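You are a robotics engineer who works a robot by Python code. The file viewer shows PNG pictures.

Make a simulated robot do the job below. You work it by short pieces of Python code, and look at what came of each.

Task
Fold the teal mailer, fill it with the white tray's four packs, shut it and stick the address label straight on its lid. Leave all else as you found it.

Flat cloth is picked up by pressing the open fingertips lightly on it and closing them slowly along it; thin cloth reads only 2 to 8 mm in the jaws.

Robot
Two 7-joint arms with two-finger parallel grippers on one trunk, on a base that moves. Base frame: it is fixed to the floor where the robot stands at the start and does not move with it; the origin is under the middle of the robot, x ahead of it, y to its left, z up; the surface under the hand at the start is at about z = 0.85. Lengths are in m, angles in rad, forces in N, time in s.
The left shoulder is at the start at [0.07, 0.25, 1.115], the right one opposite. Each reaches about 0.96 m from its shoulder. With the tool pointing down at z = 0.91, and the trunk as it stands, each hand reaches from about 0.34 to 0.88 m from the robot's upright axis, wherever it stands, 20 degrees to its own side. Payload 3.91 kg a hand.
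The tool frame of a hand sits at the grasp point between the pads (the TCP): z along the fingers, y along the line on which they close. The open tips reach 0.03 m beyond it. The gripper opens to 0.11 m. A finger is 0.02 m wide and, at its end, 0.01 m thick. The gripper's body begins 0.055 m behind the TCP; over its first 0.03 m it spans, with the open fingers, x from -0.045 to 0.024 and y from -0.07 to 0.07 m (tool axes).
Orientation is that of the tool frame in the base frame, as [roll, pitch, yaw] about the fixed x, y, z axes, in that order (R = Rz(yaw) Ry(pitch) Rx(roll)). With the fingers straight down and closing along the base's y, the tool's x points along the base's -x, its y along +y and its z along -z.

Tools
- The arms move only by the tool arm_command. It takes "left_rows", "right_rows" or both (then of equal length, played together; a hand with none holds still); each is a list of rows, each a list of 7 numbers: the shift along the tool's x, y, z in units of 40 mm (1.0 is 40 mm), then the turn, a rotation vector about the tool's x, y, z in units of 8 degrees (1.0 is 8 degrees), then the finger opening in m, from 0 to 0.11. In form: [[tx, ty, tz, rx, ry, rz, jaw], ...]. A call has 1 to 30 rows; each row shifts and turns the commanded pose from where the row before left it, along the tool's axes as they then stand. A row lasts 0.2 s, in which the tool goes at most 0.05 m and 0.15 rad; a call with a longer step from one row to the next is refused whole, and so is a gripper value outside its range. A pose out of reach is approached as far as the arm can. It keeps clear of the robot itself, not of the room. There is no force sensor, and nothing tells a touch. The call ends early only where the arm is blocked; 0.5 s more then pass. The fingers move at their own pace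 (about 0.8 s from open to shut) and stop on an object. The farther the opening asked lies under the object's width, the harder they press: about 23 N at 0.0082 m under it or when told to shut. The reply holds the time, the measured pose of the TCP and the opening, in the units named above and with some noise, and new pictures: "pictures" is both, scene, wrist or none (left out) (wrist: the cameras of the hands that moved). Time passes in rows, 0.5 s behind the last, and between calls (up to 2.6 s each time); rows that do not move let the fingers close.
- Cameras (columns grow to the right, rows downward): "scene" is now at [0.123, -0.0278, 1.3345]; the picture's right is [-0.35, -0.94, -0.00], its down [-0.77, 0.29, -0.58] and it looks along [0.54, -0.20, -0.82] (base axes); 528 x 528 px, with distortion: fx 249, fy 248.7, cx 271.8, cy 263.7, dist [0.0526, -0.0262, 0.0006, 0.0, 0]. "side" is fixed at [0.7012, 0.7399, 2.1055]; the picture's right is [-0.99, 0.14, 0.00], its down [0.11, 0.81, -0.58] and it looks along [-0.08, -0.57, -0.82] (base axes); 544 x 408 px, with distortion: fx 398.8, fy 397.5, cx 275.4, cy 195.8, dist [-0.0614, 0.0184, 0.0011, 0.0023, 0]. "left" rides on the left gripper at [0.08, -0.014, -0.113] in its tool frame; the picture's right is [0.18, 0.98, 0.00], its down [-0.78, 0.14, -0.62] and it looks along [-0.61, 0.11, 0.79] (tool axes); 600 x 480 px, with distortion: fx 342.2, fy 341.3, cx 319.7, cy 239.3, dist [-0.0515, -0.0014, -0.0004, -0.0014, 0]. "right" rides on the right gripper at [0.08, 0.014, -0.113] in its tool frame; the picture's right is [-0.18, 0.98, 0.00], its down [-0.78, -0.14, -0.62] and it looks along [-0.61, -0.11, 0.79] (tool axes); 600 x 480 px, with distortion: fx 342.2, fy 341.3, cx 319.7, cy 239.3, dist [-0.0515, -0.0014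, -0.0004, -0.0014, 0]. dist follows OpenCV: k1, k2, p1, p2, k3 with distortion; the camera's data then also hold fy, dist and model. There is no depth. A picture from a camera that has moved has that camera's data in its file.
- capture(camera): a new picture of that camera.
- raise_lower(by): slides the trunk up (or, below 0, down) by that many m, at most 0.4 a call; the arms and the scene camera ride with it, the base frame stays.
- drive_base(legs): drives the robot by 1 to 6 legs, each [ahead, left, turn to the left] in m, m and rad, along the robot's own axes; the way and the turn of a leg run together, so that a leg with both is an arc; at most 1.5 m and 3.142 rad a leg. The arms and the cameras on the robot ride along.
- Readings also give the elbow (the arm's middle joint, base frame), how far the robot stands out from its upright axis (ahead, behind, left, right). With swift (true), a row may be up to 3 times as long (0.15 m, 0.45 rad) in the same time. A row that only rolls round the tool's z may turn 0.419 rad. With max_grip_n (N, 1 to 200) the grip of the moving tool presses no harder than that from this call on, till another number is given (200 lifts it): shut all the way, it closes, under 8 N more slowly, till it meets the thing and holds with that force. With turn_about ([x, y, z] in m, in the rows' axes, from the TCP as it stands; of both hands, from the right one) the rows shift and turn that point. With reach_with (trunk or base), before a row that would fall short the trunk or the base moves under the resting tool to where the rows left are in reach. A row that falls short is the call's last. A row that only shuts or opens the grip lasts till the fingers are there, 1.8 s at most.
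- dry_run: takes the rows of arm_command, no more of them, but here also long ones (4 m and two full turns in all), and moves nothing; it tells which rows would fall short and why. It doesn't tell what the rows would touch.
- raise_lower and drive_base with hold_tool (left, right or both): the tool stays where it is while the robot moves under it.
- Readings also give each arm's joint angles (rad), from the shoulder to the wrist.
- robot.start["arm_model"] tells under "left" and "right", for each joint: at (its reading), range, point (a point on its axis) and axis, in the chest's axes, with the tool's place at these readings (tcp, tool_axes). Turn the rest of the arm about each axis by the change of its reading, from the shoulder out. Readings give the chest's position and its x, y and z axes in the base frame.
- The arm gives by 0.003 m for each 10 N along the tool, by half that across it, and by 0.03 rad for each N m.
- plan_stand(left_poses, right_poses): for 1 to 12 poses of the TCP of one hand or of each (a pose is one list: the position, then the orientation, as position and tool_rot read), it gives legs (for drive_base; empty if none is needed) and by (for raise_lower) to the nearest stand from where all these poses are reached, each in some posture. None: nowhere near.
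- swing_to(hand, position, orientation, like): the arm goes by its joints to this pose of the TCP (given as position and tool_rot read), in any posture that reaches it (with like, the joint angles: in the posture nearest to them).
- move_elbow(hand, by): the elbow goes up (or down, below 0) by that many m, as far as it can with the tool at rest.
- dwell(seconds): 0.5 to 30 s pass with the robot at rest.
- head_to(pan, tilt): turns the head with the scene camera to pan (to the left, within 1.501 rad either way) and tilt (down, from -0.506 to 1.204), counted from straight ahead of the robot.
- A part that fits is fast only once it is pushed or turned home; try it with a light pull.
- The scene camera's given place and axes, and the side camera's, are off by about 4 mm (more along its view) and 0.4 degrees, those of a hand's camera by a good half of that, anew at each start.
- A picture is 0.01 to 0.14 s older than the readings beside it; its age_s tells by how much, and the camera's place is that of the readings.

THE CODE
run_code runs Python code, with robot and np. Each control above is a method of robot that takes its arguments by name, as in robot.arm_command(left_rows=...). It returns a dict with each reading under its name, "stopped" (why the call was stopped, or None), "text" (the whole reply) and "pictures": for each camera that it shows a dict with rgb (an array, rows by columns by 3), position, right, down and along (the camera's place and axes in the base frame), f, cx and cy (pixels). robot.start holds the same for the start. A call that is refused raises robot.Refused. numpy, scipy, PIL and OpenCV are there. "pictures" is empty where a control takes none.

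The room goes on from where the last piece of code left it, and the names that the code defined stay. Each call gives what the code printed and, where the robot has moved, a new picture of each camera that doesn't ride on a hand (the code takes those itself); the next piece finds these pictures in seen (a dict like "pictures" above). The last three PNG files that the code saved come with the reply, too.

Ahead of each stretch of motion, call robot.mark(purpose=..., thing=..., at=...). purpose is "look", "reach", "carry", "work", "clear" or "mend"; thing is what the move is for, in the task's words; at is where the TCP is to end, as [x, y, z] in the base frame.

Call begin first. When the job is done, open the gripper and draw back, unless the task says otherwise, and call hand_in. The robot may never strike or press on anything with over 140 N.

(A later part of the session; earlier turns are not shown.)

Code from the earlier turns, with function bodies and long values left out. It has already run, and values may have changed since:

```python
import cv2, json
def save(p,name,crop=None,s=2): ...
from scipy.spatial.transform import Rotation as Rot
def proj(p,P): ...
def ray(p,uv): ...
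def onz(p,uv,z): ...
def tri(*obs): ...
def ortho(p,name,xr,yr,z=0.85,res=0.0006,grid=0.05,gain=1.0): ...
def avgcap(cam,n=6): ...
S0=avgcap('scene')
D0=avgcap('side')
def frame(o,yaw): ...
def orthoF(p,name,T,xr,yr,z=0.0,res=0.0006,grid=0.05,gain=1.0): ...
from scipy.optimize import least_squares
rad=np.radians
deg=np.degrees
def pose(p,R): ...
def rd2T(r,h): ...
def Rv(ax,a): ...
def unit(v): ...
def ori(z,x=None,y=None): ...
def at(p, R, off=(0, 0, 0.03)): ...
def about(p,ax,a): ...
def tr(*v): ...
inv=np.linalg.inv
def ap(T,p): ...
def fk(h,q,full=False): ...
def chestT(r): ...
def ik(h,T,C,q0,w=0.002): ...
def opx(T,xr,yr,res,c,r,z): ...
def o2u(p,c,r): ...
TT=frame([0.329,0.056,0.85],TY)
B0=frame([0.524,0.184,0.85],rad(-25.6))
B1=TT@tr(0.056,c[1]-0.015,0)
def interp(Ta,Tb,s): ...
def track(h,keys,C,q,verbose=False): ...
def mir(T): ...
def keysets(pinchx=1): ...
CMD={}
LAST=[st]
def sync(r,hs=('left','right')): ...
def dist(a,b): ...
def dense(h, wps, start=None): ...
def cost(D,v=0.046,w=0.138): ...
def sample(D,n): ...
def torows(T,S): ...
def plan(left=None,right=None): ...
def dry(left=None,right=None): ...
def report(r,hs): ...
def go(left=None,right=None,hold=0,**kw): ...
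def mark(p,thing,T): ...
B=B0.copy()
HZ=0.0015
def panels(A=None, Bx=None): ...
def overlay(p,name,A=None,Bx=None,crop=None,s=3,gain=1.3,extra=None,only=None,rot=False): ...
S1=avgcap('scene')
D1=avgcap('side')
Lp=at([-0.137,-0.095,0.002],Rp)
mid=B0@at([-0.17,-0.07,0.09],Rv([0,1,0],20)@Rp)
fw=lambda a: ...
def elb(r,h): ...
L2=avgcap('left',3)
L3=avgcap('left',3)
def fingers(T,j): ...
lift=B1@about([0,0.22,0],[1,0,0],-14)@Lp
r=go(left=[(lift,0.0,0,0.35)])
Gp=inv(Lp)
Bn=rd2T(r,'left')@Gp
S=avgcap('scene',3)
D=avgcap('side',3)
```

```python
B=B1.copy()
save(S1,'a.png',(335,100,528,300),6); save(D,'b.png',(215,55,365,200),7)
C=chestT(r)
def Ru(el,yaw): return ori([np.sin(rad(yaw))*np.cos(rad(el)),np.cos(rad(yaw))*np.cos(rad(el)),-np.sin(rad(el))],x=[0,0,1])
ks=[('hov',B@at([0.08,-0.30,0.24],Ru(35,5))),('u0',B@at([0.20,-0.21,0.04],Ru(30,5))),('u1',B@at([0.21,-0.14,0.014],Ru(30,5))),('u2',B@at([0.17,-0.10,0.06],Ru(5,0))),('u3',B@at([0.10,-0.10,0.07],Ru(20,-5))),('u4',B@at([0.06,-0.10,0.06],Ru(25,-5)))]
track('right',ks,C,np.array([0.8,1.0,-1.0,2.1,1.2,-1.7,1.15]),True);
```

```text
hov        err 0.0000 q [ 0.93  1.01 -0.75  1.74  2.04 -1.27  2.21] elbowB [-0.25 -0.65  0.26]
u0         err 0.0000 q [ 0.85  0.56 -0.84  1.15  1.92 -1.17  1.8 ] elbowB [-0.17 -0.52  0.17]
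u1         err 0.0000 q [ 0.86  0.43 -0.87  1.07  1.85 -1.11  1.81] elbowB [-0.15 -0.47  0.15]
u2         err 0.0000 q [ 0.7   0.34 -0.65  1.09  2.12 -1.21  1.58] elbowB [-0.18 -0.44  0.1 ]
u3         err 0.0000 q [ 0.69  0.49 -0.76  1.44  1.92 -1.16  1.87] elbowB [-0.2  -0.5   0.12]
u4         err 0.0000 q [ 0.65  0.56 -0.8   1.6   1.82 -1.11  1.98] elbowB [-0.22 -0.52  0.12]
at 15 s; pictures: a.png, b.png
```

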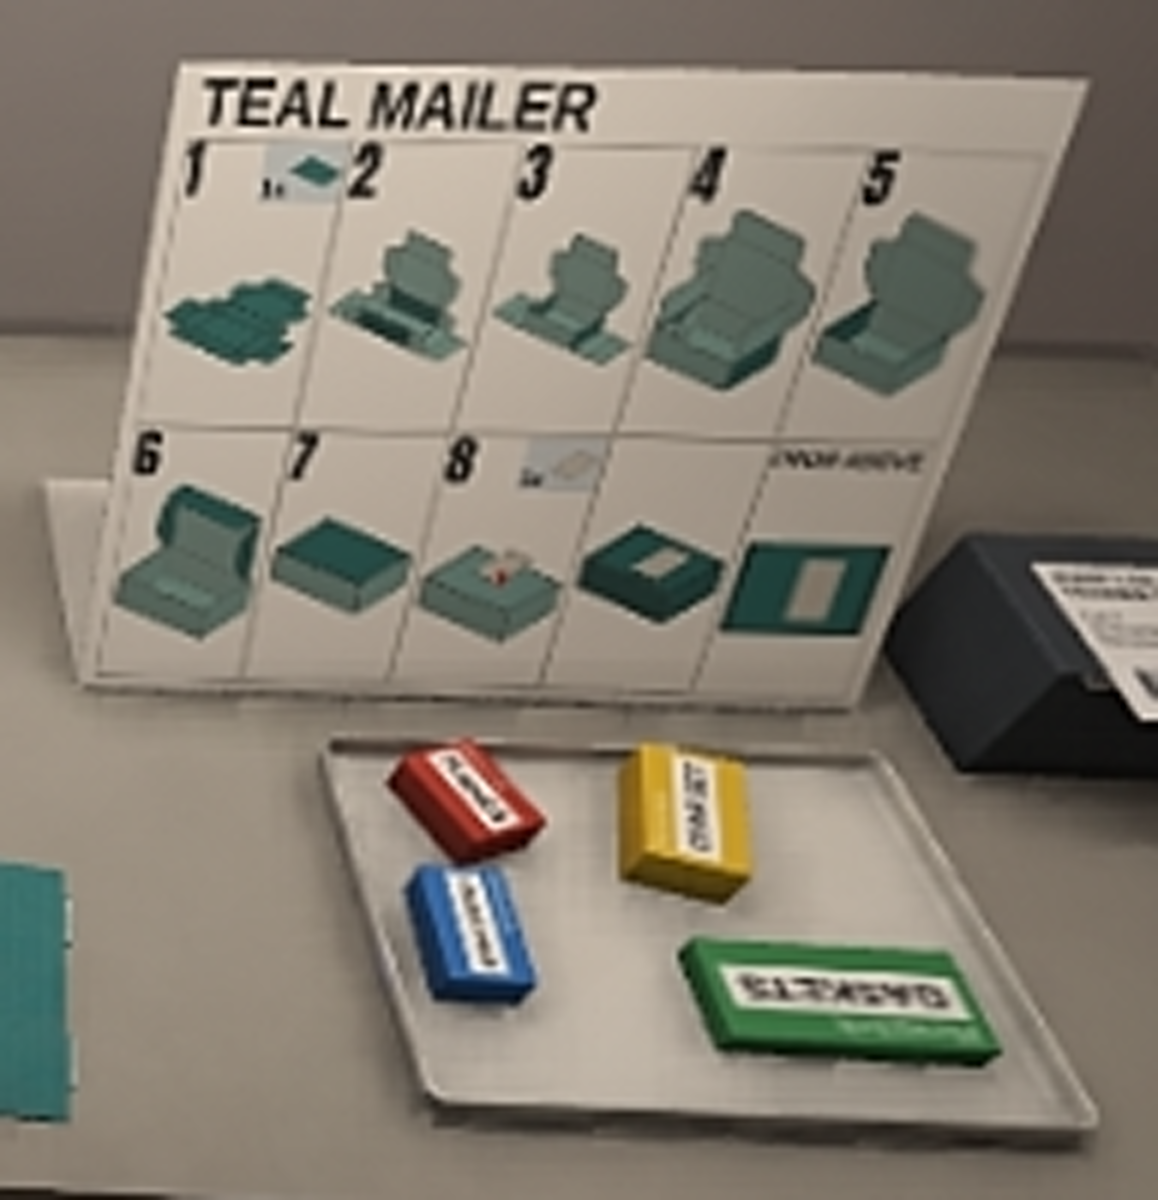

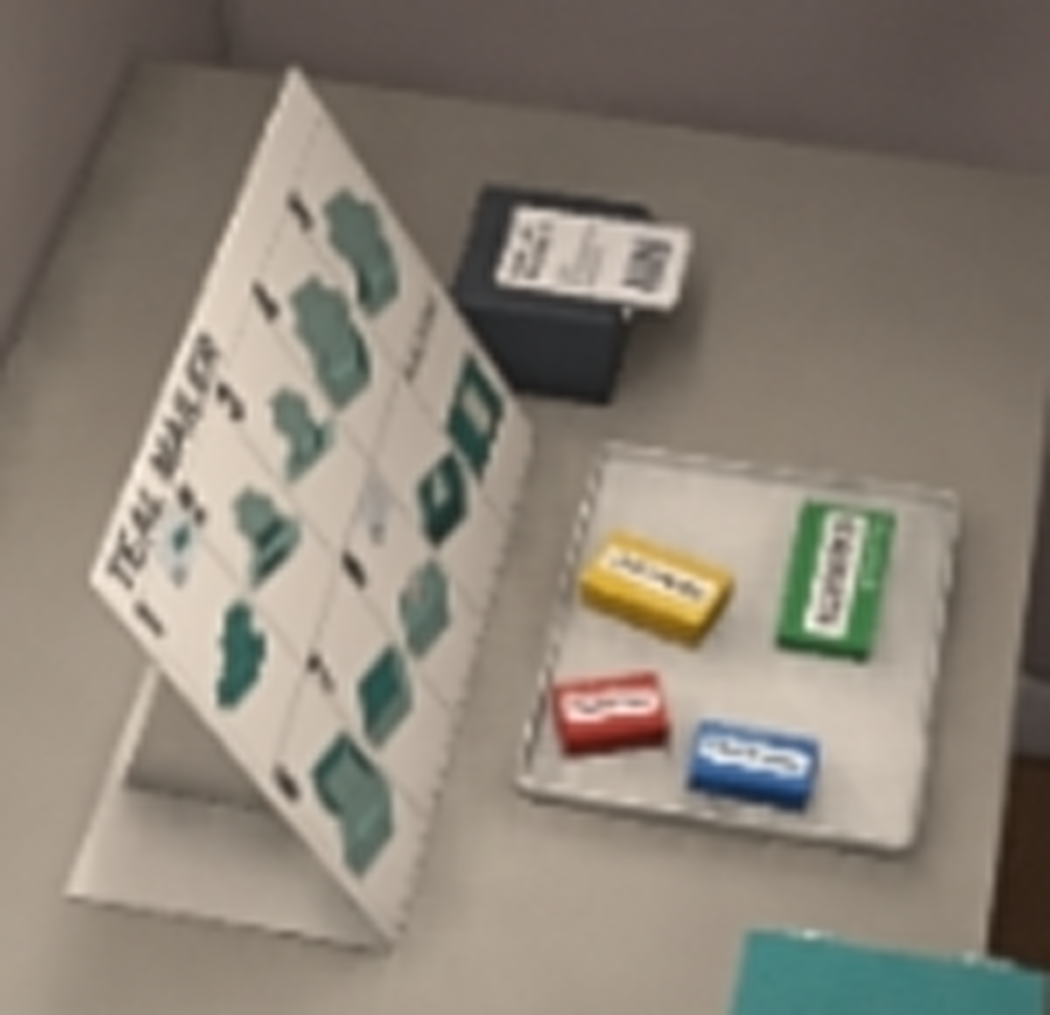

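```python
def cu(crop,s,X,Y): return np.array([crop[0]+(X+.5)/s-.5,crop[1]+(Y+.5)/s-.5])
for a,b in[((180,62),(92,580)),((84,688),(392,945)),((1088,82),(295,65))]:
    X,e=tri((S1,cu((335,100),6,*a)),(D,cu((215,55),7,*b)));print(ap(inv(B),X),e)
Th=B@at([0.10,-0.29,0.22],Ru(35,5))
q,e=ik('right',Th,C,np.array([1.15,0.9,-1.1,1.7,2.1,-1.1,2.2]));print(q,e,ap(inv(B),ap(C,fk('right',q,True)[1])))
def swing(h,T,like=None):
    kw={} if like is None else {'like':[float(x) for x in like]}
    r=robot.swing_to(hand=h,position=[float(x) for x in T[:3,3]],orientation=[float(x) for x in Rot.from_matrix(T[:3,:3]).as_euler('xyz')],**kw)
    CMD[h]=T;LAST[0]=r;print(r['stopped'],r['time']);report(r,[h]);return r
U1=B@at([0.21,-0.14,0.014],Ru(30,5))
mark('reach','teal mailer lid, from beneath',U1)
r=swing('right',Th,q);print(elb(r,'right'))
dry(right=[(B@at([0.20,-0.225,0.05],Ru(30,5)),0,0.4),(U1,0)]);
```

```text
[ 0.4168 -0.2938  0.2642] [array([ 0.2, -0.1]), array([-0. ,  0.1])]
[ 0.2703 -0.2979 -0.0007] [array([ 0.1, -0.1]), array([0., 0.])]
[ 0.4191 -0.7159  0.2614] [array([-0., -0.]), array([-0., -0.])]
[ 1.1235  1.0306 -1.0594  1.6795  2.1483 -1.1376  2.1113] 4.089048731959171e-06 [[-0.4379 -0.2447  0.3843]
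 [-0.4377 -0.3203  0.3844]
 [-0.3817 -0.423   0.3577]
 [-0.2334 -0.6538  0.298 ]
 [-0.124  -0.6057  0.3106]
 [ 0.0844 -0.4695  0.3463]
 [ 0.0883 -0.4247  0.3146]]
None 21.6
right tipB [ 0.0994 -0.2908  0.2195] errB mm [-0.6 -0.8 -0.6] rot [ 0.3 -0.1  0. ] open 0.1102 q [ 1.1   1.03 -1.02  1.7   2.13 -1.15  2.13]
[-0.233 -0.653  0.291]
dry n=8: every row is in reach
at 22 s; pictures: scene, side
```

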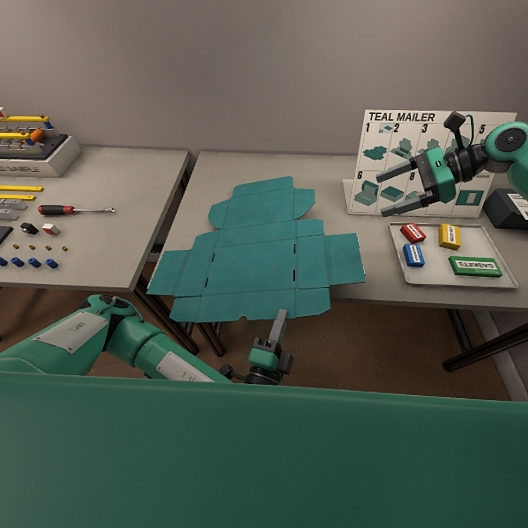

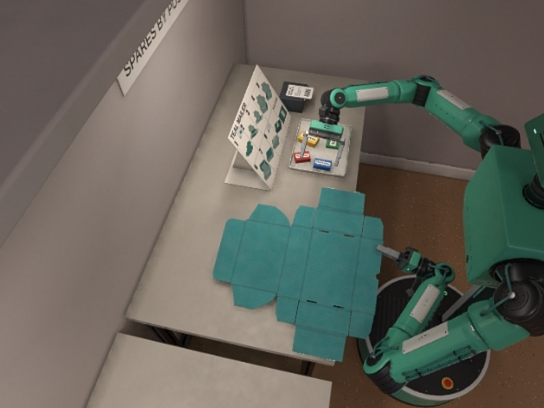

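```python
r=go(right=[(B@at([0.185,-0.25,0.14],Ru(32,5)),0,0.4),(B@at([0.205,-0.22,0.035],Ru(30,5)),0,0.4,0.8),(U1,0,0,0.5)]);print(elb(r,'right'))
R2=avgcap('right',3)
overlay(R2,'a.png',{},Bn,s=2,gain=1.2,extra=fingers(rd2T(r,'right'),r['right_opening']))
```

```text
rows 11 t 24.4
right tipB [ 0.2083 -0.1394  0.0162] errB mm [-1.6  0.6  2.3] rot [-0.1  0.2  0.2] open 0.0 q [ 0.95  0.5  -1.09  1.11  2.04 -1.    1.79]
[-0.135 -0.494  0.18 ]
at 24 s; pictures: scene, side, a.png
```

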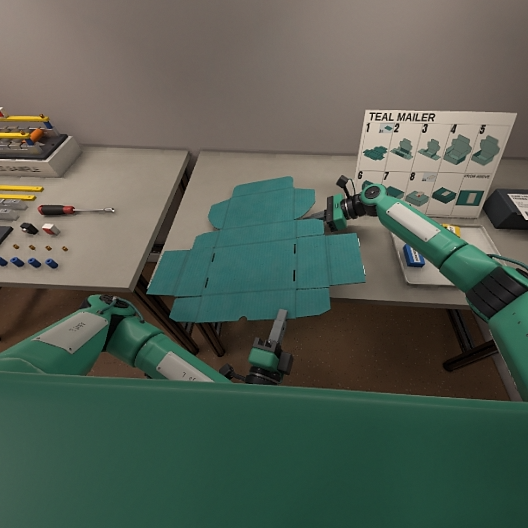

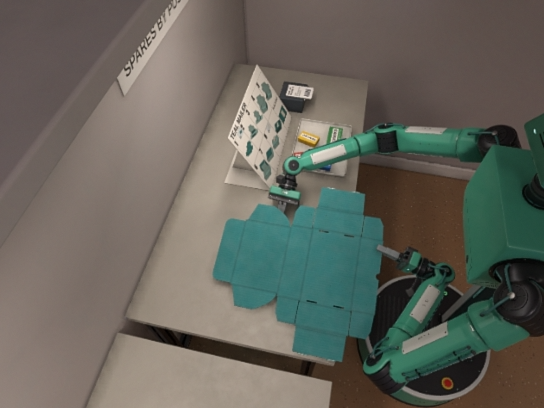

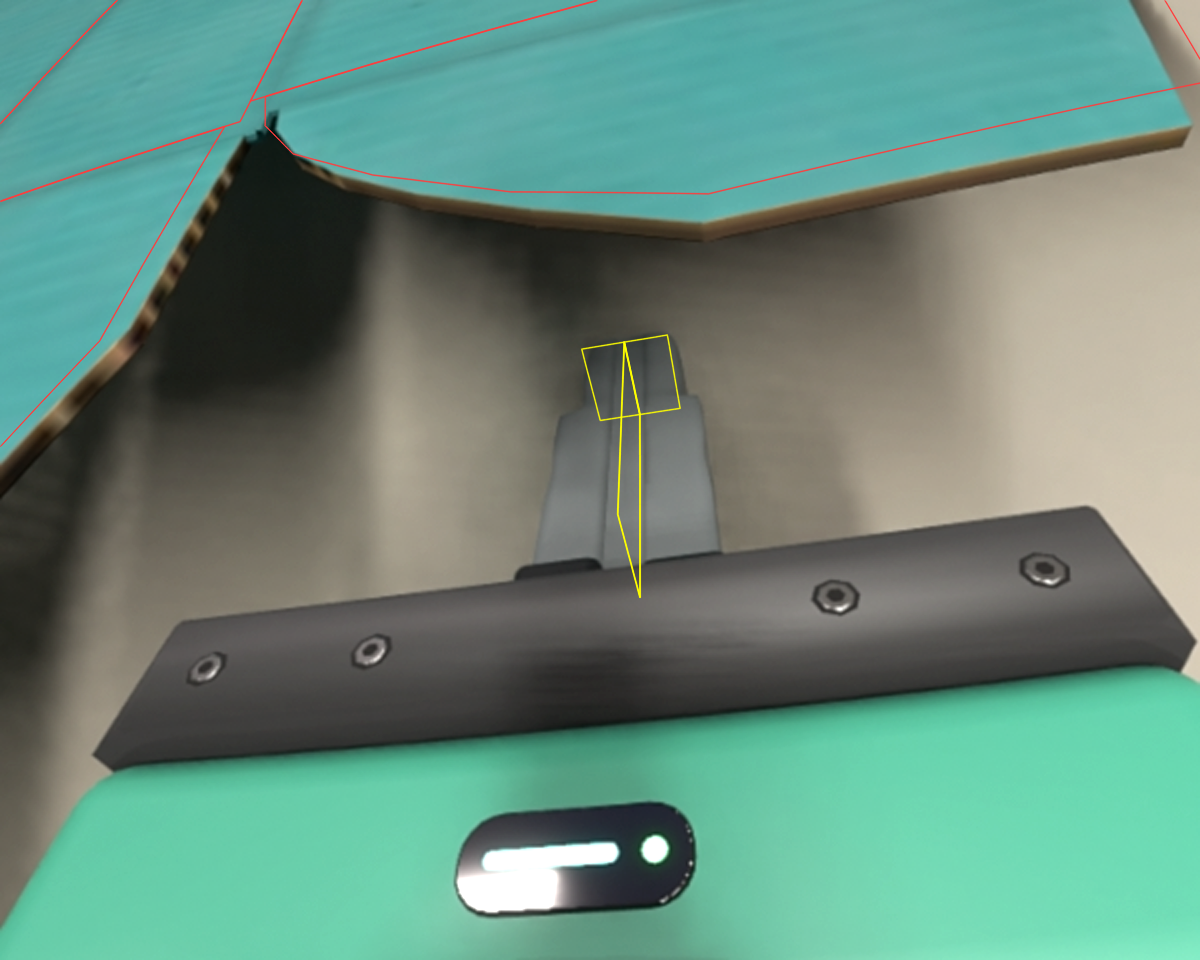

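```python
mark('work','teal mailer front wall',B@fw(115)@Lp)
r=go(left=[(B@Lp,0,0.15,0.45)]+[(B@fw(a)@Lp,0,0,0.6) for a in np.linspace(11.5,115,10)]);print(elb(r,'left'))
def look(A,Bx=None,n=3,hand=None,sc=(140,150,390,340),dc=(190,170,410,380)):
    global S,D,H
    S=avgcap('scene',n);D=avgcap('side',n)
    overlay(S,'a.png',A,Bx,crop=sc,s=4)
    overlay(D,'b.png',A,Bx,crop=dc,s=4)
    if hand:
        H=avgcap(hand,n);overlay(H,'c.png',A,Bx,s=2,gain=1.1)
look({'F':115},hand='left')
```

```text
rows 21 t 29.0
left tipB [-0.0579 -0.093   0.0535] errB mm [-1.2  2.2  1.5] rot [-0.3 -0.3  0.5] open 0.0029 q [ 0.92  0.32 -1.1   1.74  1.48 -1.73 -0.22]
[-0.126  0.293  0.158]
at 29 s; pictures: scene, side, a.png, b.png, c.png
```

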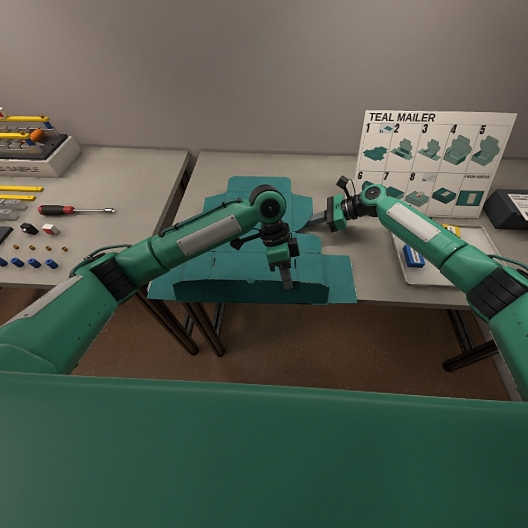

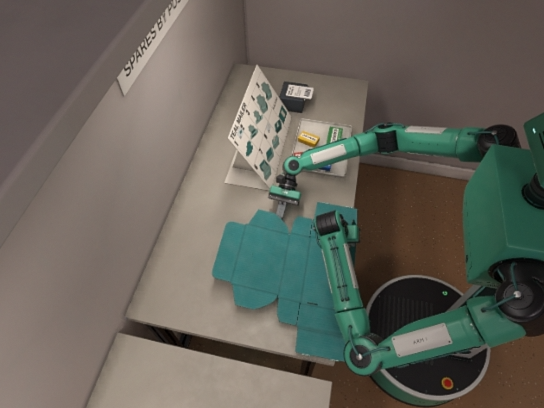

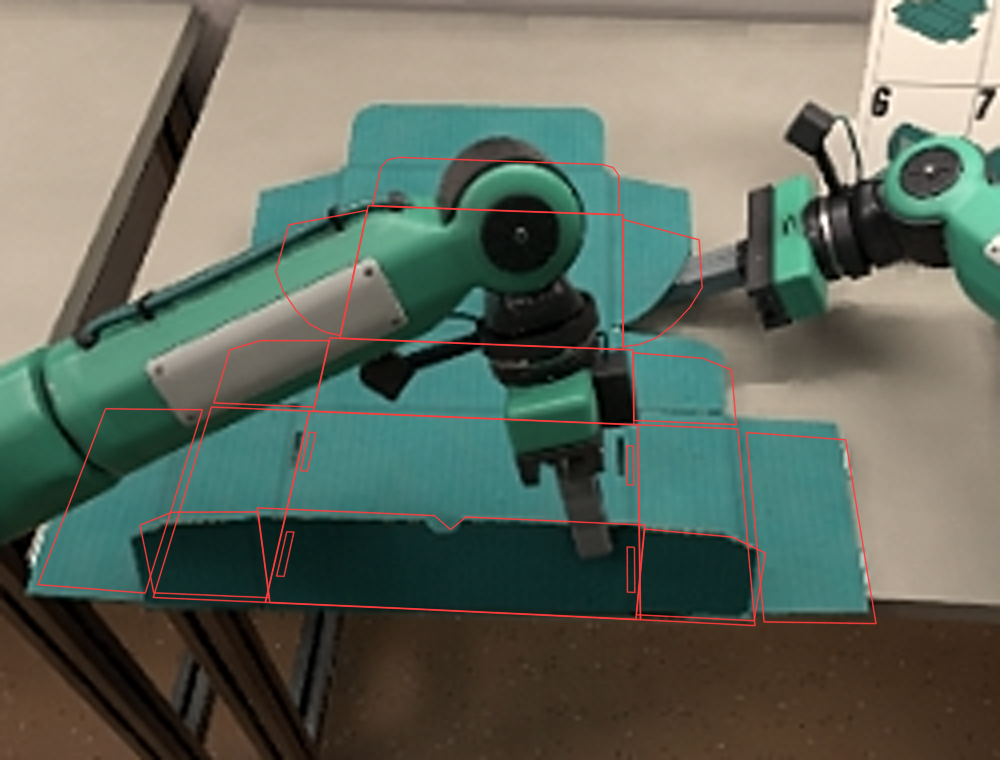

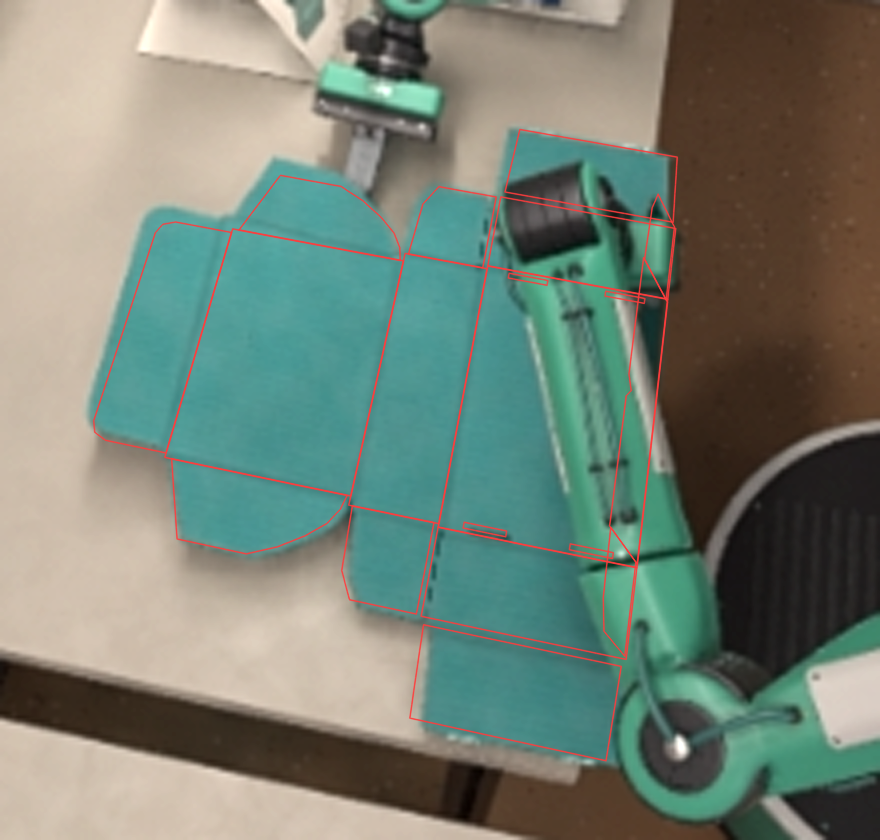

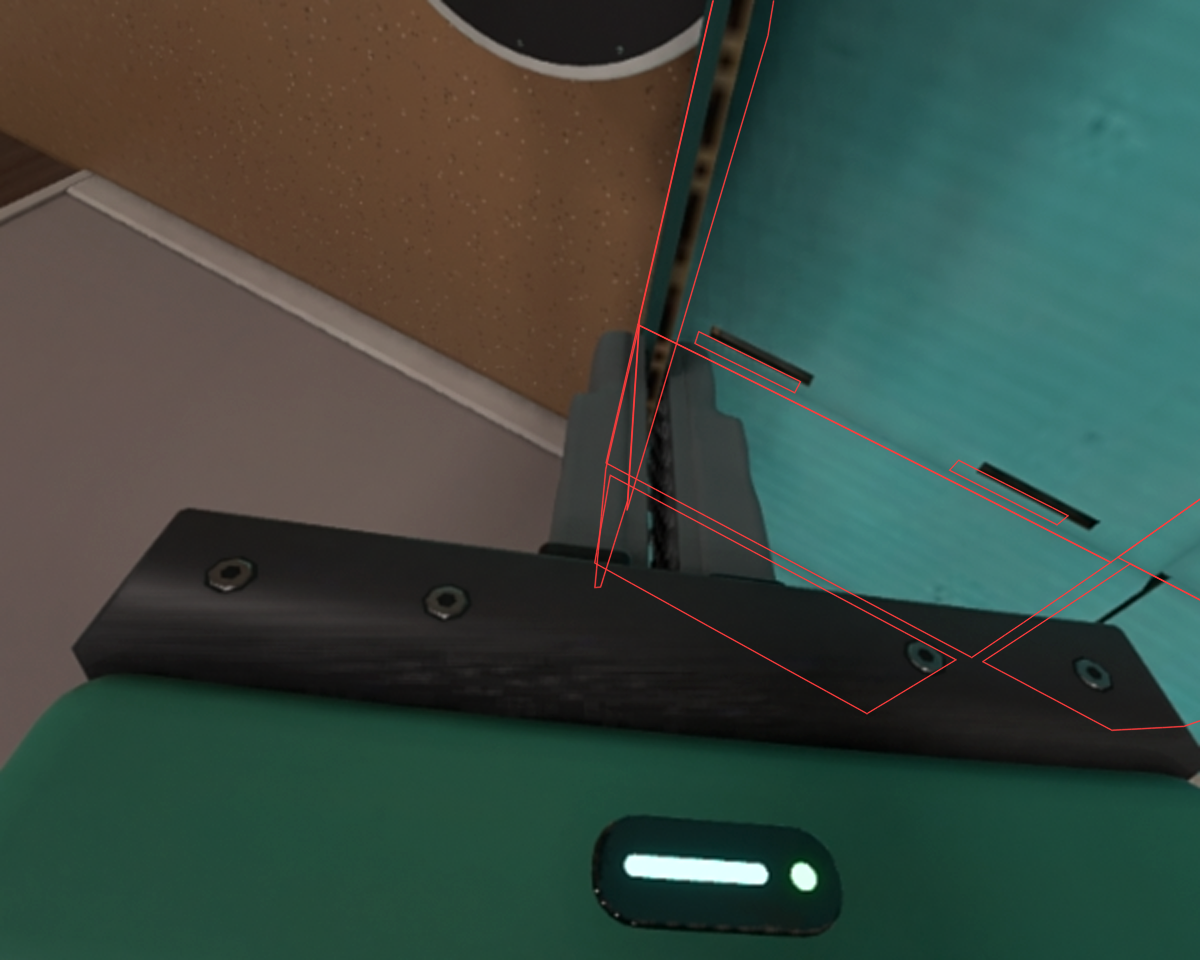

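```python
mark('clear','teal mailer front wall',CMD['left'])
r=go(left=[(CMD['left'],0.06)])
look({'F':95},hand='left')
```

```text
rows 4 t 30.3
left tipB [-0.0588 -0.0916  0.0533] errB mm [-1.9  3.5  1.2] rot [-0.2  0.  -0.1] open 0.0601 q [ 0.92  0.32 -1.1   1.74  1.48 -1.73 -0.23]
at 30 s; pictures: scene, side, a.png, b.png, c.png
```

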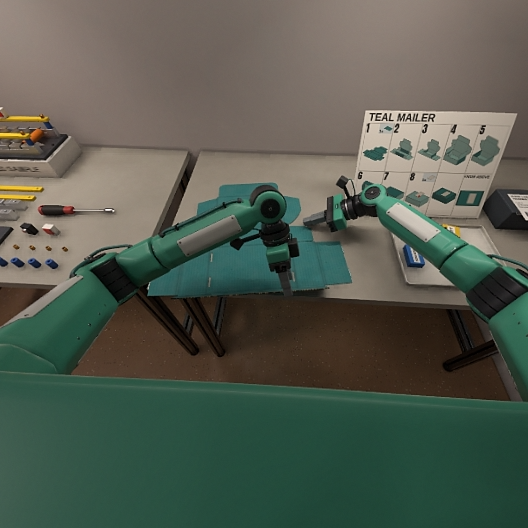

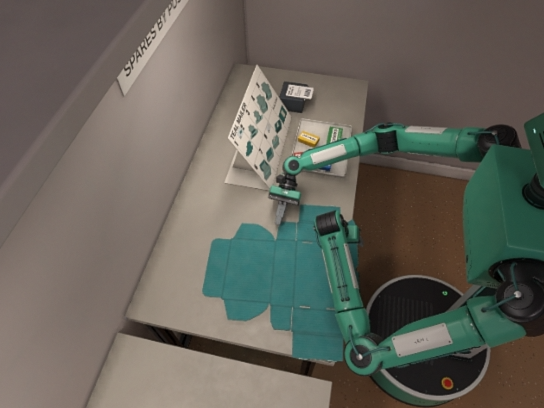

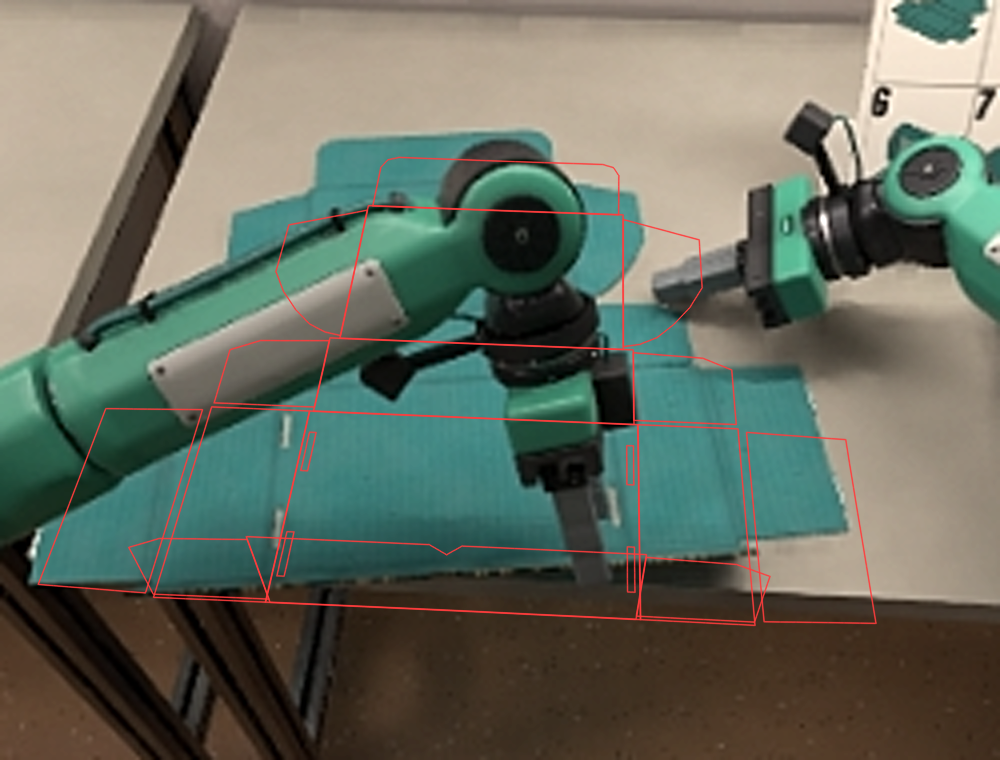

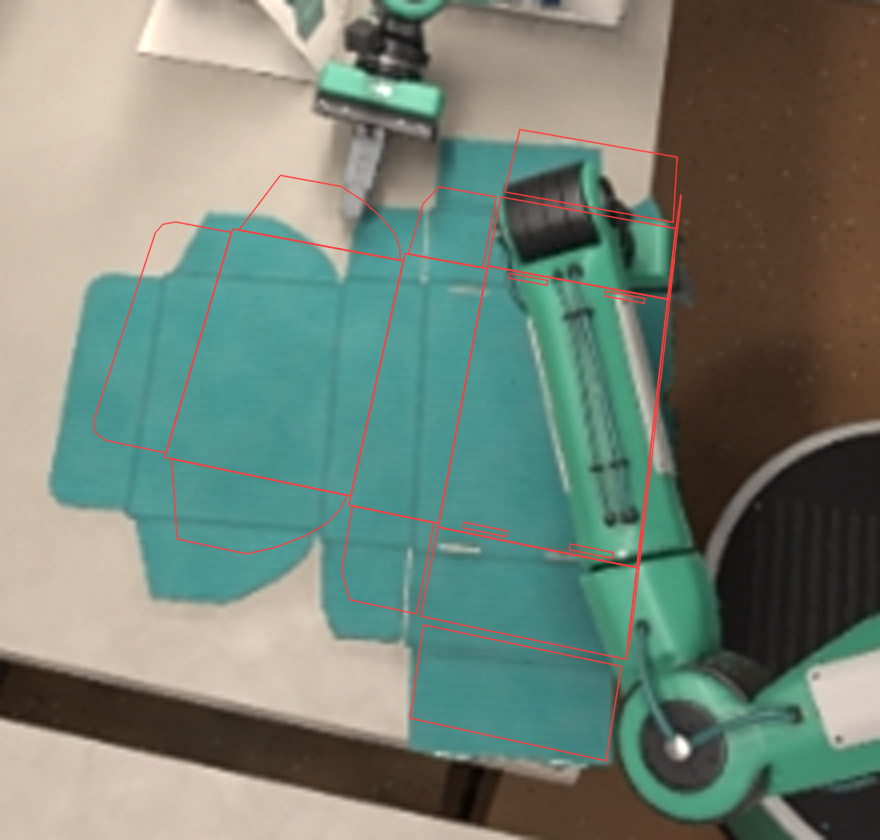

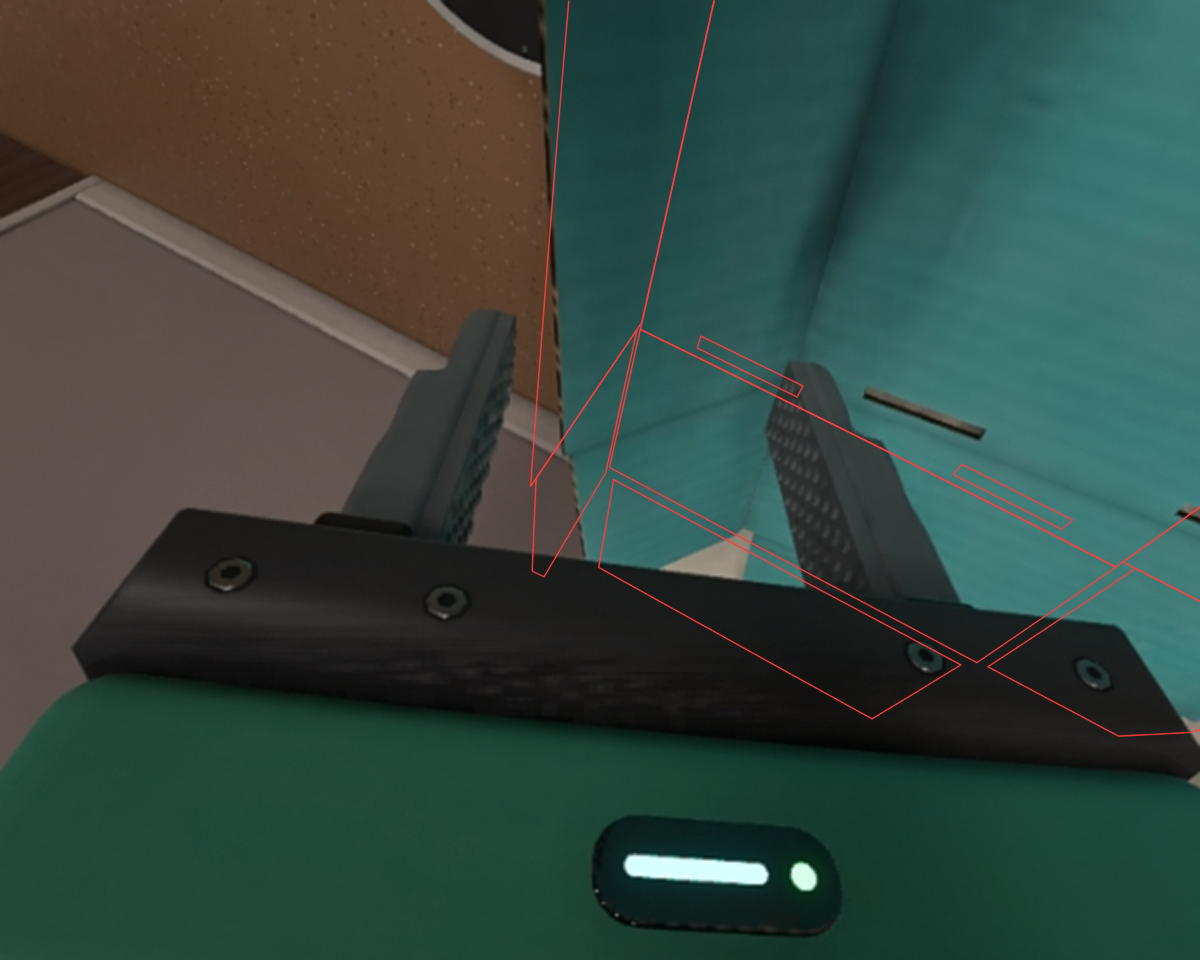

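```python
from scipy.ndimage import map_coordinates
def tealmask(rgb):
    hsv=cv2.cvtColor(cv2.GaussianBlur(rgb,(3,3),0.8),cv2.COLOR_RGB2HSV_FULL).astype(float)
    h=hsv[...,0]*360/256
    return (h>166)&(h<200)&(hsv[...,1]>70)
def edge_pts(P,step=0.008,skip=()):
    out=[]
    for k,poly in P.items():
        if k.startswith('slot') or k in skip: continue
        n=len(poly)
        for i in range(n):
            if k=='base' or k=='lid' or k=='K': continue
            if k[0] in 'Fetd' and i==n-1: continue
            if k[0] in 'oi' and i==0: continue
            if k[0]=='o' and i==2: continue
            if k=='F' and i in(0,2,3,5): continue
            L=np.linalg.norm(poly[(i+1)%n]-poly[i]);m=max(1,int(L/step))
            for s in (np.arange(m)+.5)/m: out.append((k,i,(i+1)%n,s))
    return out
def visible(P,p,X,own):
    vis=np.ones(len(X),bool);O=p['position']
    for k,poly in P.items():
        if k.startswith('slot'): continue
        c=poly.mean(0);u,s_,vt=np.linalg.svd(poly-c);n=vt[2]
        t=((c-O)@n)/((X-O)@n+1e-12);Y=O+(X-O)*t[:,None]
        q=((poly-c)@vt[:2].T*1000).astype(np.float32);y=(Y-c)@vt[:2].T*1000
        for i in np.where((t>0)&((1-t)*np.linalg.norm(X-O,axis=1)>0.004)&(own!=k))[0]:
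            if cv2.pointPolygonTest(q,(float(y[i,0]),float(y[i,1])),True)>-1: vis[i]=False
    return vis
def fit(ps,A,Bx,free=(),pose_free=(0,1,5),rng=(8,5,3,2),skip=(),verbose=True):
    A=dict(A);pf=list(pose_free)
    def unpack(x):
        d=np.zeros(6);d[pf]=x[:len(pf)];a=dict(A);a.update({k:x[len(pf)+i] for i,k in enumerate(free)})
        return a,Bx@pose(d[:3]/1000,Rot.from_rotvec(rad(d[3:])).as_matrix())
    x=np.r_[np.zeros(len(pf)),[A.get(k,0.) for k in free]];x0=x.copy()
    E=edge_pts(panels(A,Bx)[0],skip=skip);own=np.array([e[0] for e in E])
    def pts(P,ds=0): return np.array([P[k][i]*(1-s-ds)+P[k][j]*(s+ds) for k,i,j,s in E])
    ims=[(p,tealmask(p['rgb']).astype(float),cv2.GaussianBlur(p['rgb'].astype(np.float32),(0,0),0.7)) for p in ps]
    for R_ in rng:
        P=panels(*unpack(x))[0];X=pts(P);X2=pts(P,0.01);Cn=np.array([P[k].mean(0) for k in own]);obs=[]
        for p,tm,im in ims:
            sc=np.clip(p['f']/np.linalg.norm(X-p['position'],axis=1)/400,1,4)
            uv=proj(p,X);t=proj(p,X2)-uv;t/=np.linalg.norm(t,axis=1,keepdims=True)+1e-9;nn=np.stack([-t[:,1],t[:,0]],1)
            nn*=np.sign(((uv-proj(p,X+0.1*(Cn-X)))*nn).sum(1))[:,None]
            ok=visible(P,p,X,own)&(uv[:,0]>3)&(uv[:,1]>3)&(uv[:,0]<im.shape[1]-4)&(uv[:,1]<im.shape[0]-4)
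            ss=np.linspace(-1,1,33)[None]*(R_*sc)[:,None];Q=uv[:,None]+ss[...,None]*nn[:,None]
            g=lambda I,Q:map_coordinates(I,[Q[...,1],Q[...,0]],order=1,mode='nearest')
            gr=np.sqrt(sum((g(im[...,c],Q+nn[:,None]*.7)-g(im[...,c],Q-nn[:,None]*.7))**2 for c in range(3)))
            gr*=g(tm,Q-nn[:,None]*2.0)>0.5
            j=gr.argmax(1);best=gr.max(1);ok&=(best>10)&(j>0)&(j<32)
            obs.append((p,ok,Q[np.arange(len(j)),j],nn,sc))
        def res(x):
            X=pts(panels(*unpack(x))[0])
            return np.concatenate([(((proj(p,X)-q)*nn).sum(1)/sc)[ok] for p,ok,q,nn,sc in obs]+[0.01*(x-x0)])
        s=least_squares(res,x,loss='cauchy',f_scale=0.25*R_,diff_step=None,x_scale=1.0);x=s.x
    a,Bf=unpack(x)
    if verbose:
        d=inv(TT)@Bf
        print('fit: n',[int(o[1].sum()) for o in obs],'med res %.2f'%np.median(np.abs(s.fun)),'pose in table',d[:3,3],'rpy',np.round(deg(Rot.from_matrix(d[:3,:3]).as_euler('xyz')),2),{k:round(a[k],1) for k in free})
    return a,Bf
pts2=[((425,283),(.081,-.125)),((411,545),(.081,.125)),((442,139),(.075,-.279)),((163,276),(.315,-.112)),((128,514),(.315,.112)),((153,597),(.286,.18)),((207,213),(.286,-.18)),((410,748),(.075,.279))]
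Xw=np.array([onz(D,cu((190,170),4,*a),0.852) for a,b in pts2])[:,:2];Xb=np.array([b for a,b in pts2])
def rigid2(Xb,Xw):
    a=Xb-Xb.mean(0);b=Xw-Xw.mean(0);th=np.arctan2((a[:,0]*b[:,1]-a[:,1]*b[:,0]).sum(),(a*b).sum())
    T=frame([0,0,0.85],th);T[:2,3]=Xw.mean(0)-T[:2,:2]@Xb.mean(0);return T
Bg=rigid2(Xb,Xw)
print('check on flat blank');_,B0f=fit([S0,S1,D0,D1],{},B0);print(inv(B0)@B0f)
A,B2=fit([S,D,H],{'F':70},Bg,free=['F','K','lid','oL','oR'])
Rr=avgcap('right',3)
overlay(S,'a.png',A,B2,crop=(140,150,390,340),s=4);overlay(H,'b.png',A,B2,s=1.5,gain=1.1);overlay(Rr,'c.png',A,B2,s=1.5,gain=1.1)
```

```text
check on flat blank
fit: n [288, 311, 253, 240] med res 0.39 pose in table [0.1394 0.1883 0.    ] rpy [ 0.    0.   -5.45] {}
[[ 1.      0.0009  0.      0.0005]
 [-0.0009  1.      0.      0.0009]
 [ 0.      0.      1.      0.    ]
 [ 0.      0.      0.      1.    ]]
fit: n [191, 236, 33] med res 0.26 pose in table [0.0899 0.1884 0.    ] rpy [0.   0.   7.55] {'F': np.float64(56.4), 'K': np.float64(0.7), 'lid': np.float64(-0.3), 'oL': np.float64(1.6), 'oR': np.float64(1.0)}
at 30 s; pictures: a.png, b.png, c.png
```

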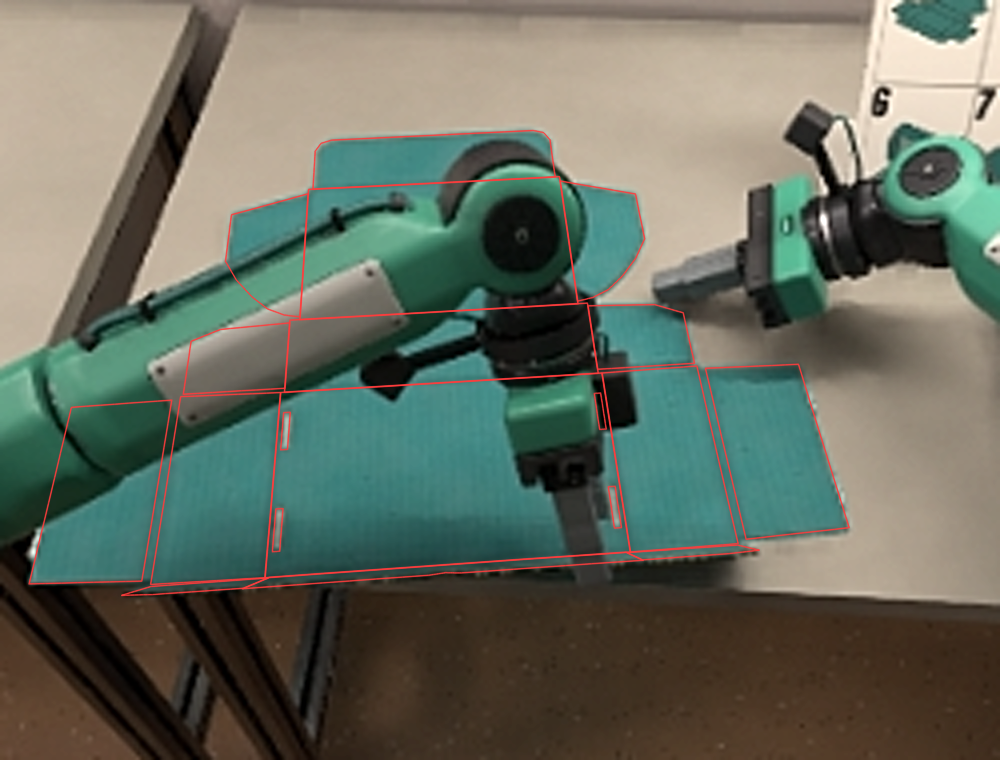

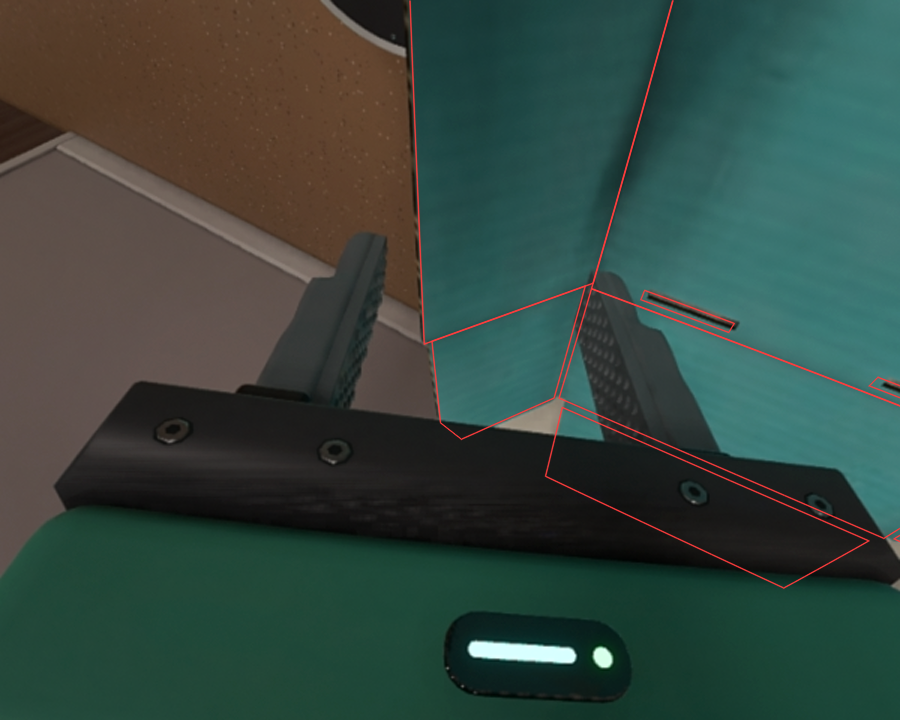

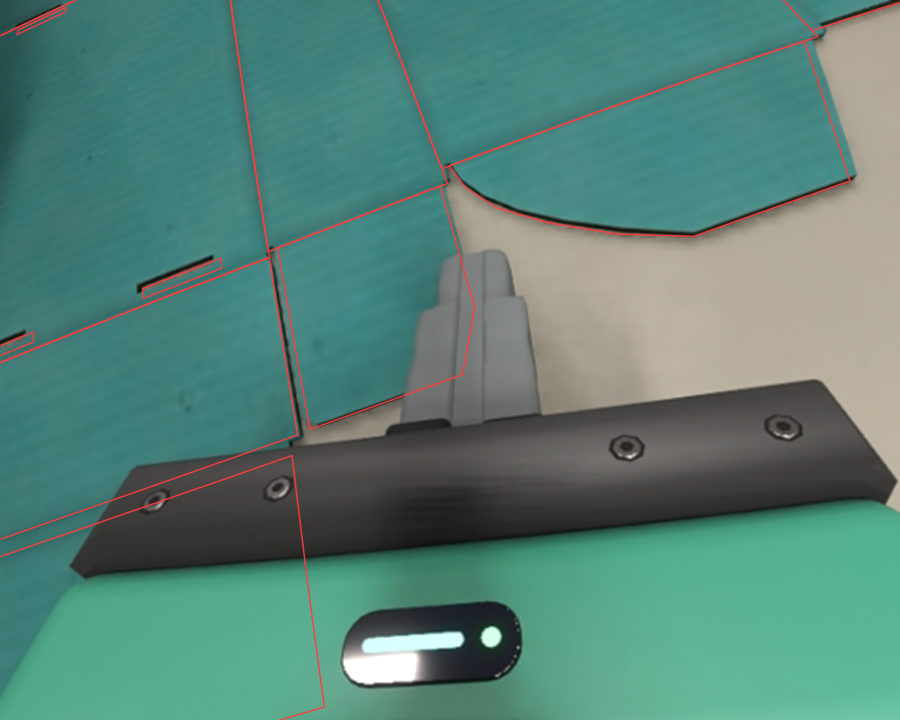

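```python
def boxpts(x,y,z,st=0.008):
    g=[np.linspace(a,b,max(2,int(np.ceil(abs(b-a)/st))+1)) for a,b in(x,y,z)]
    G=np.stack(np.meshgrid(*g,indexing='ij'),-1);m=np.ones(G.shape[:3],bool);m[1:-1,1:-1,1:-1]=False
    return G[m]
def handpts(h,j):
    s=-1 if h=='left' else 1;parts={}
    for sg,n in((1,'f+'),(-1,'f-')):
        parts[n]=np.concatenate([boxpts((-.01,.01),(sg*j/2,sg*(j/2+t)),z,0.005) for t,z in((.010,(.01,.03)),(.014,(-.02,.01)),(.017,(-.055,-.02)))])
    w=max(.062,j/2+.015)
    parts['body']=np.concatenate([boxpts((-.02,.02),(-w,w),(-.072,-.055)),boxpts((-.024,.024),(-.062,.062),(-.105,-.07)),boxpts((-.045,-.024),(-.025,.025),(-.115,-.068))])
    a=np.linspace(0,2*np.pi,24,endpoint=False)
    parts['wrist']=np.concatenate([np.stack([R*np.cos(a),R*np.sin(a),0*a+z],1) for R,z in[(.037,z) for z in np.arange(-.11,-.15,-.01)]+[(.052,z) for z in np.arange(-.155,-.225,-.01)]+[(.03,-.235)]])
    parts['cam']=np.concatenate([boxpts((.07,.108),(s*.014-.018,s*.014+.018),(-.142,-.103)),boxpts((.035,.075),(-.008,.008),(-.14,-.115))])
    return parts
def polydist(X,poly):
    c=poly.mean(0);vt=np.linalg.svd(poly-c)[2];q=(poly-c)@vt[:2].T;y=(X-c)@vt[:2].T;hh=(X-c)@vt[2]
    a=q;b=np.roll(q,-1,0);e=b-a;t=np.clip(((y[:,None]-a)*e).sum(-1)/((e*e).sum(-1)+1e-12),0,1)
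    d=np.linalg.norm(y[:,None]-a-t[...,None]*e,axis=-1).min(1)
    ins=(((a[:,1]>y[:,None,1])!=(b[:,1]>y[:,None,1]))&(y[:,None,0]<e[:,0]*(y[:,None,1]-a[:,1])/(e[:,1]+1e-15)+a[:,0])).sum(1)%2==1
    return np.hypot(np.where(ins,0,d),hh)-0.0015
CARD=ap(B1,[[.2703,-.298,0],[.4168,-.294,.264],[.419,-.716,.262],[.272,-.72,0]])
from scipy.spatial import cKDTree
def clear(h,T,j,A=None,Bx=None,other=None,thr=0.012,label=''):
    P={k:v for k,v in panels(A,Bx)[0].items() if not k.startswith('slot')} if A is not None else {}
    P['card']=CARD;out=[]
    if other: tree=cKDTree(np.concatenate([ap(other[0],v) for v in handpts('left' if h=='right' else 'right',other[1]).values()]))
    for n,X in handpts(h,j).items():
        X=ap(T,X)
        for k,poly in P.items():
            d=polydist(X,poly).min()
            if d<thr: out.append('%s/%s %.0f'%(n,k,d*1000))
        Xt=ap(inv(TT),X);d=np.hypot(np.maximum(-Xt[:,0],0),np.maximum(Xt[:,2],0));d=np.where((Xt[:,0]>0)&(Xt[:,2]<0),np.maximum(Xt[:,2],-Xt[:,0]),d).min()
        if d<thr: out.append('%s/table %.0f'%(n,d*1000))
        if other:
            d=tree.query(X)[0].min()
            if d<thr+0.02: out.append('%s/OTHER %.0f'%(n,d*1000))
    print(label,', '.join(out))
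Rp2=ori([np.cos(rad(22)),-np.sin(rad(22)),0],x=[0,1,0])
Lp2=at([-0.130,-0.097,HZ],Rp2)
for a in(140,145,148,151): clear('left',B1@fw(a)@Lp2,0.003,{'F':a},B1,(B1@at([0.205,-0.23,0.035],Ru(30,5)),0),label=a)
G=B2@fw(56.4)@Lp2
def roll(a): return about([0,0.22,0],[1,0,0],-a)
wl=[(G,)]+[(interp(B2,B1,min(1,i/6))@fw(a)@Lp2,) for i,a in enumerate(np.linspace(56.4,148,9)) if i]+[(B1@fw(a)@Lp2,) for a in(130,110)]+[(B1@roll(14)@fw(85)@Lp2,)]
dry(left=wl);
```

```text
140 f+/F 0, f-/F -0
145 f+/F -0, f-/F 0
148 f+/F -0, f-/F -0, body/base 10
151 f+/base 10, f+/F -0, f-/F 0, body/base 3, body/table 6
dry n=29: every row is in reach
at 30 s; pictures: scene, side
```

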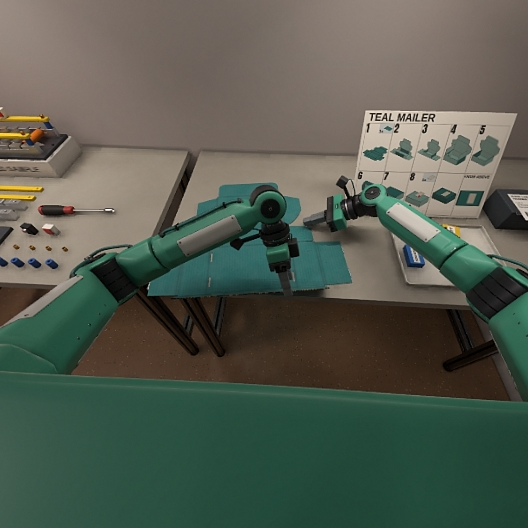

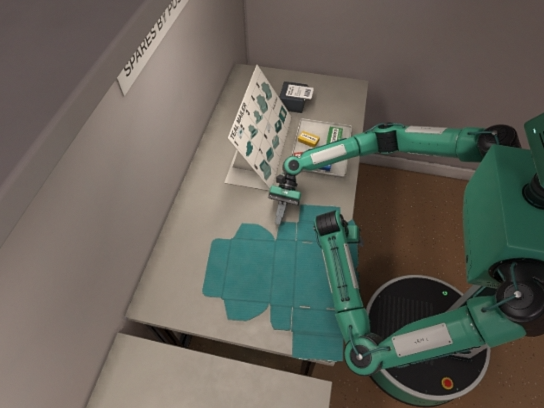

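```python
def tipmix(Ta,Tb,s,off=(0,0,0.03)):
    R=interp(Ta,Tb,s)[:3,:3];return at(ap(Ta,off)*(1-s)+ap(Tb,off)*s,R,off)
Gpre=G@tr(0,0,-0.016)
way=[(tipmix(CMD['left'],Gpre,s),j) for s,j in((.25,.06),(.5,.055),(.75,.045),(1,.035))]+[(G,0.025)]
for T,j in way: clear('left',T,j,A,B2,thr=0.008)
mark('mend','teal mailer front wall',G)
Rback=B1@at([0.205,-0.235,0.04],Ru(30,5))
r=go(left=way,right=[(Rback,0)])
H=avgcap('left',2);overlay(H,'c.png',A,B2,s=1.5,gain=1.2,extra=fingers(rd2T(r,'left'),r['left_opening']))
```

```text
rows 9 t 32.7
left tipB [-0.0632 -0.0921  0.0453] errB mm [-2.7  2.3  3. ] rot [0.2 0.  0. ] open 0.0249 q [ 0.83  0.45 -1.44  2.27  0.29 -1.53  0.06]
right tipB [ 0.2024 -0.2333  0.0397] errB mm [-2.4  1.7 -0.2] rot [-0.1  0.2  0.3] open 0.0 q [ 0.94  0.64 -1.04  1.14  2.1  -1.11  1.73]
at 33 s; pictures: scene, side, c.png
```

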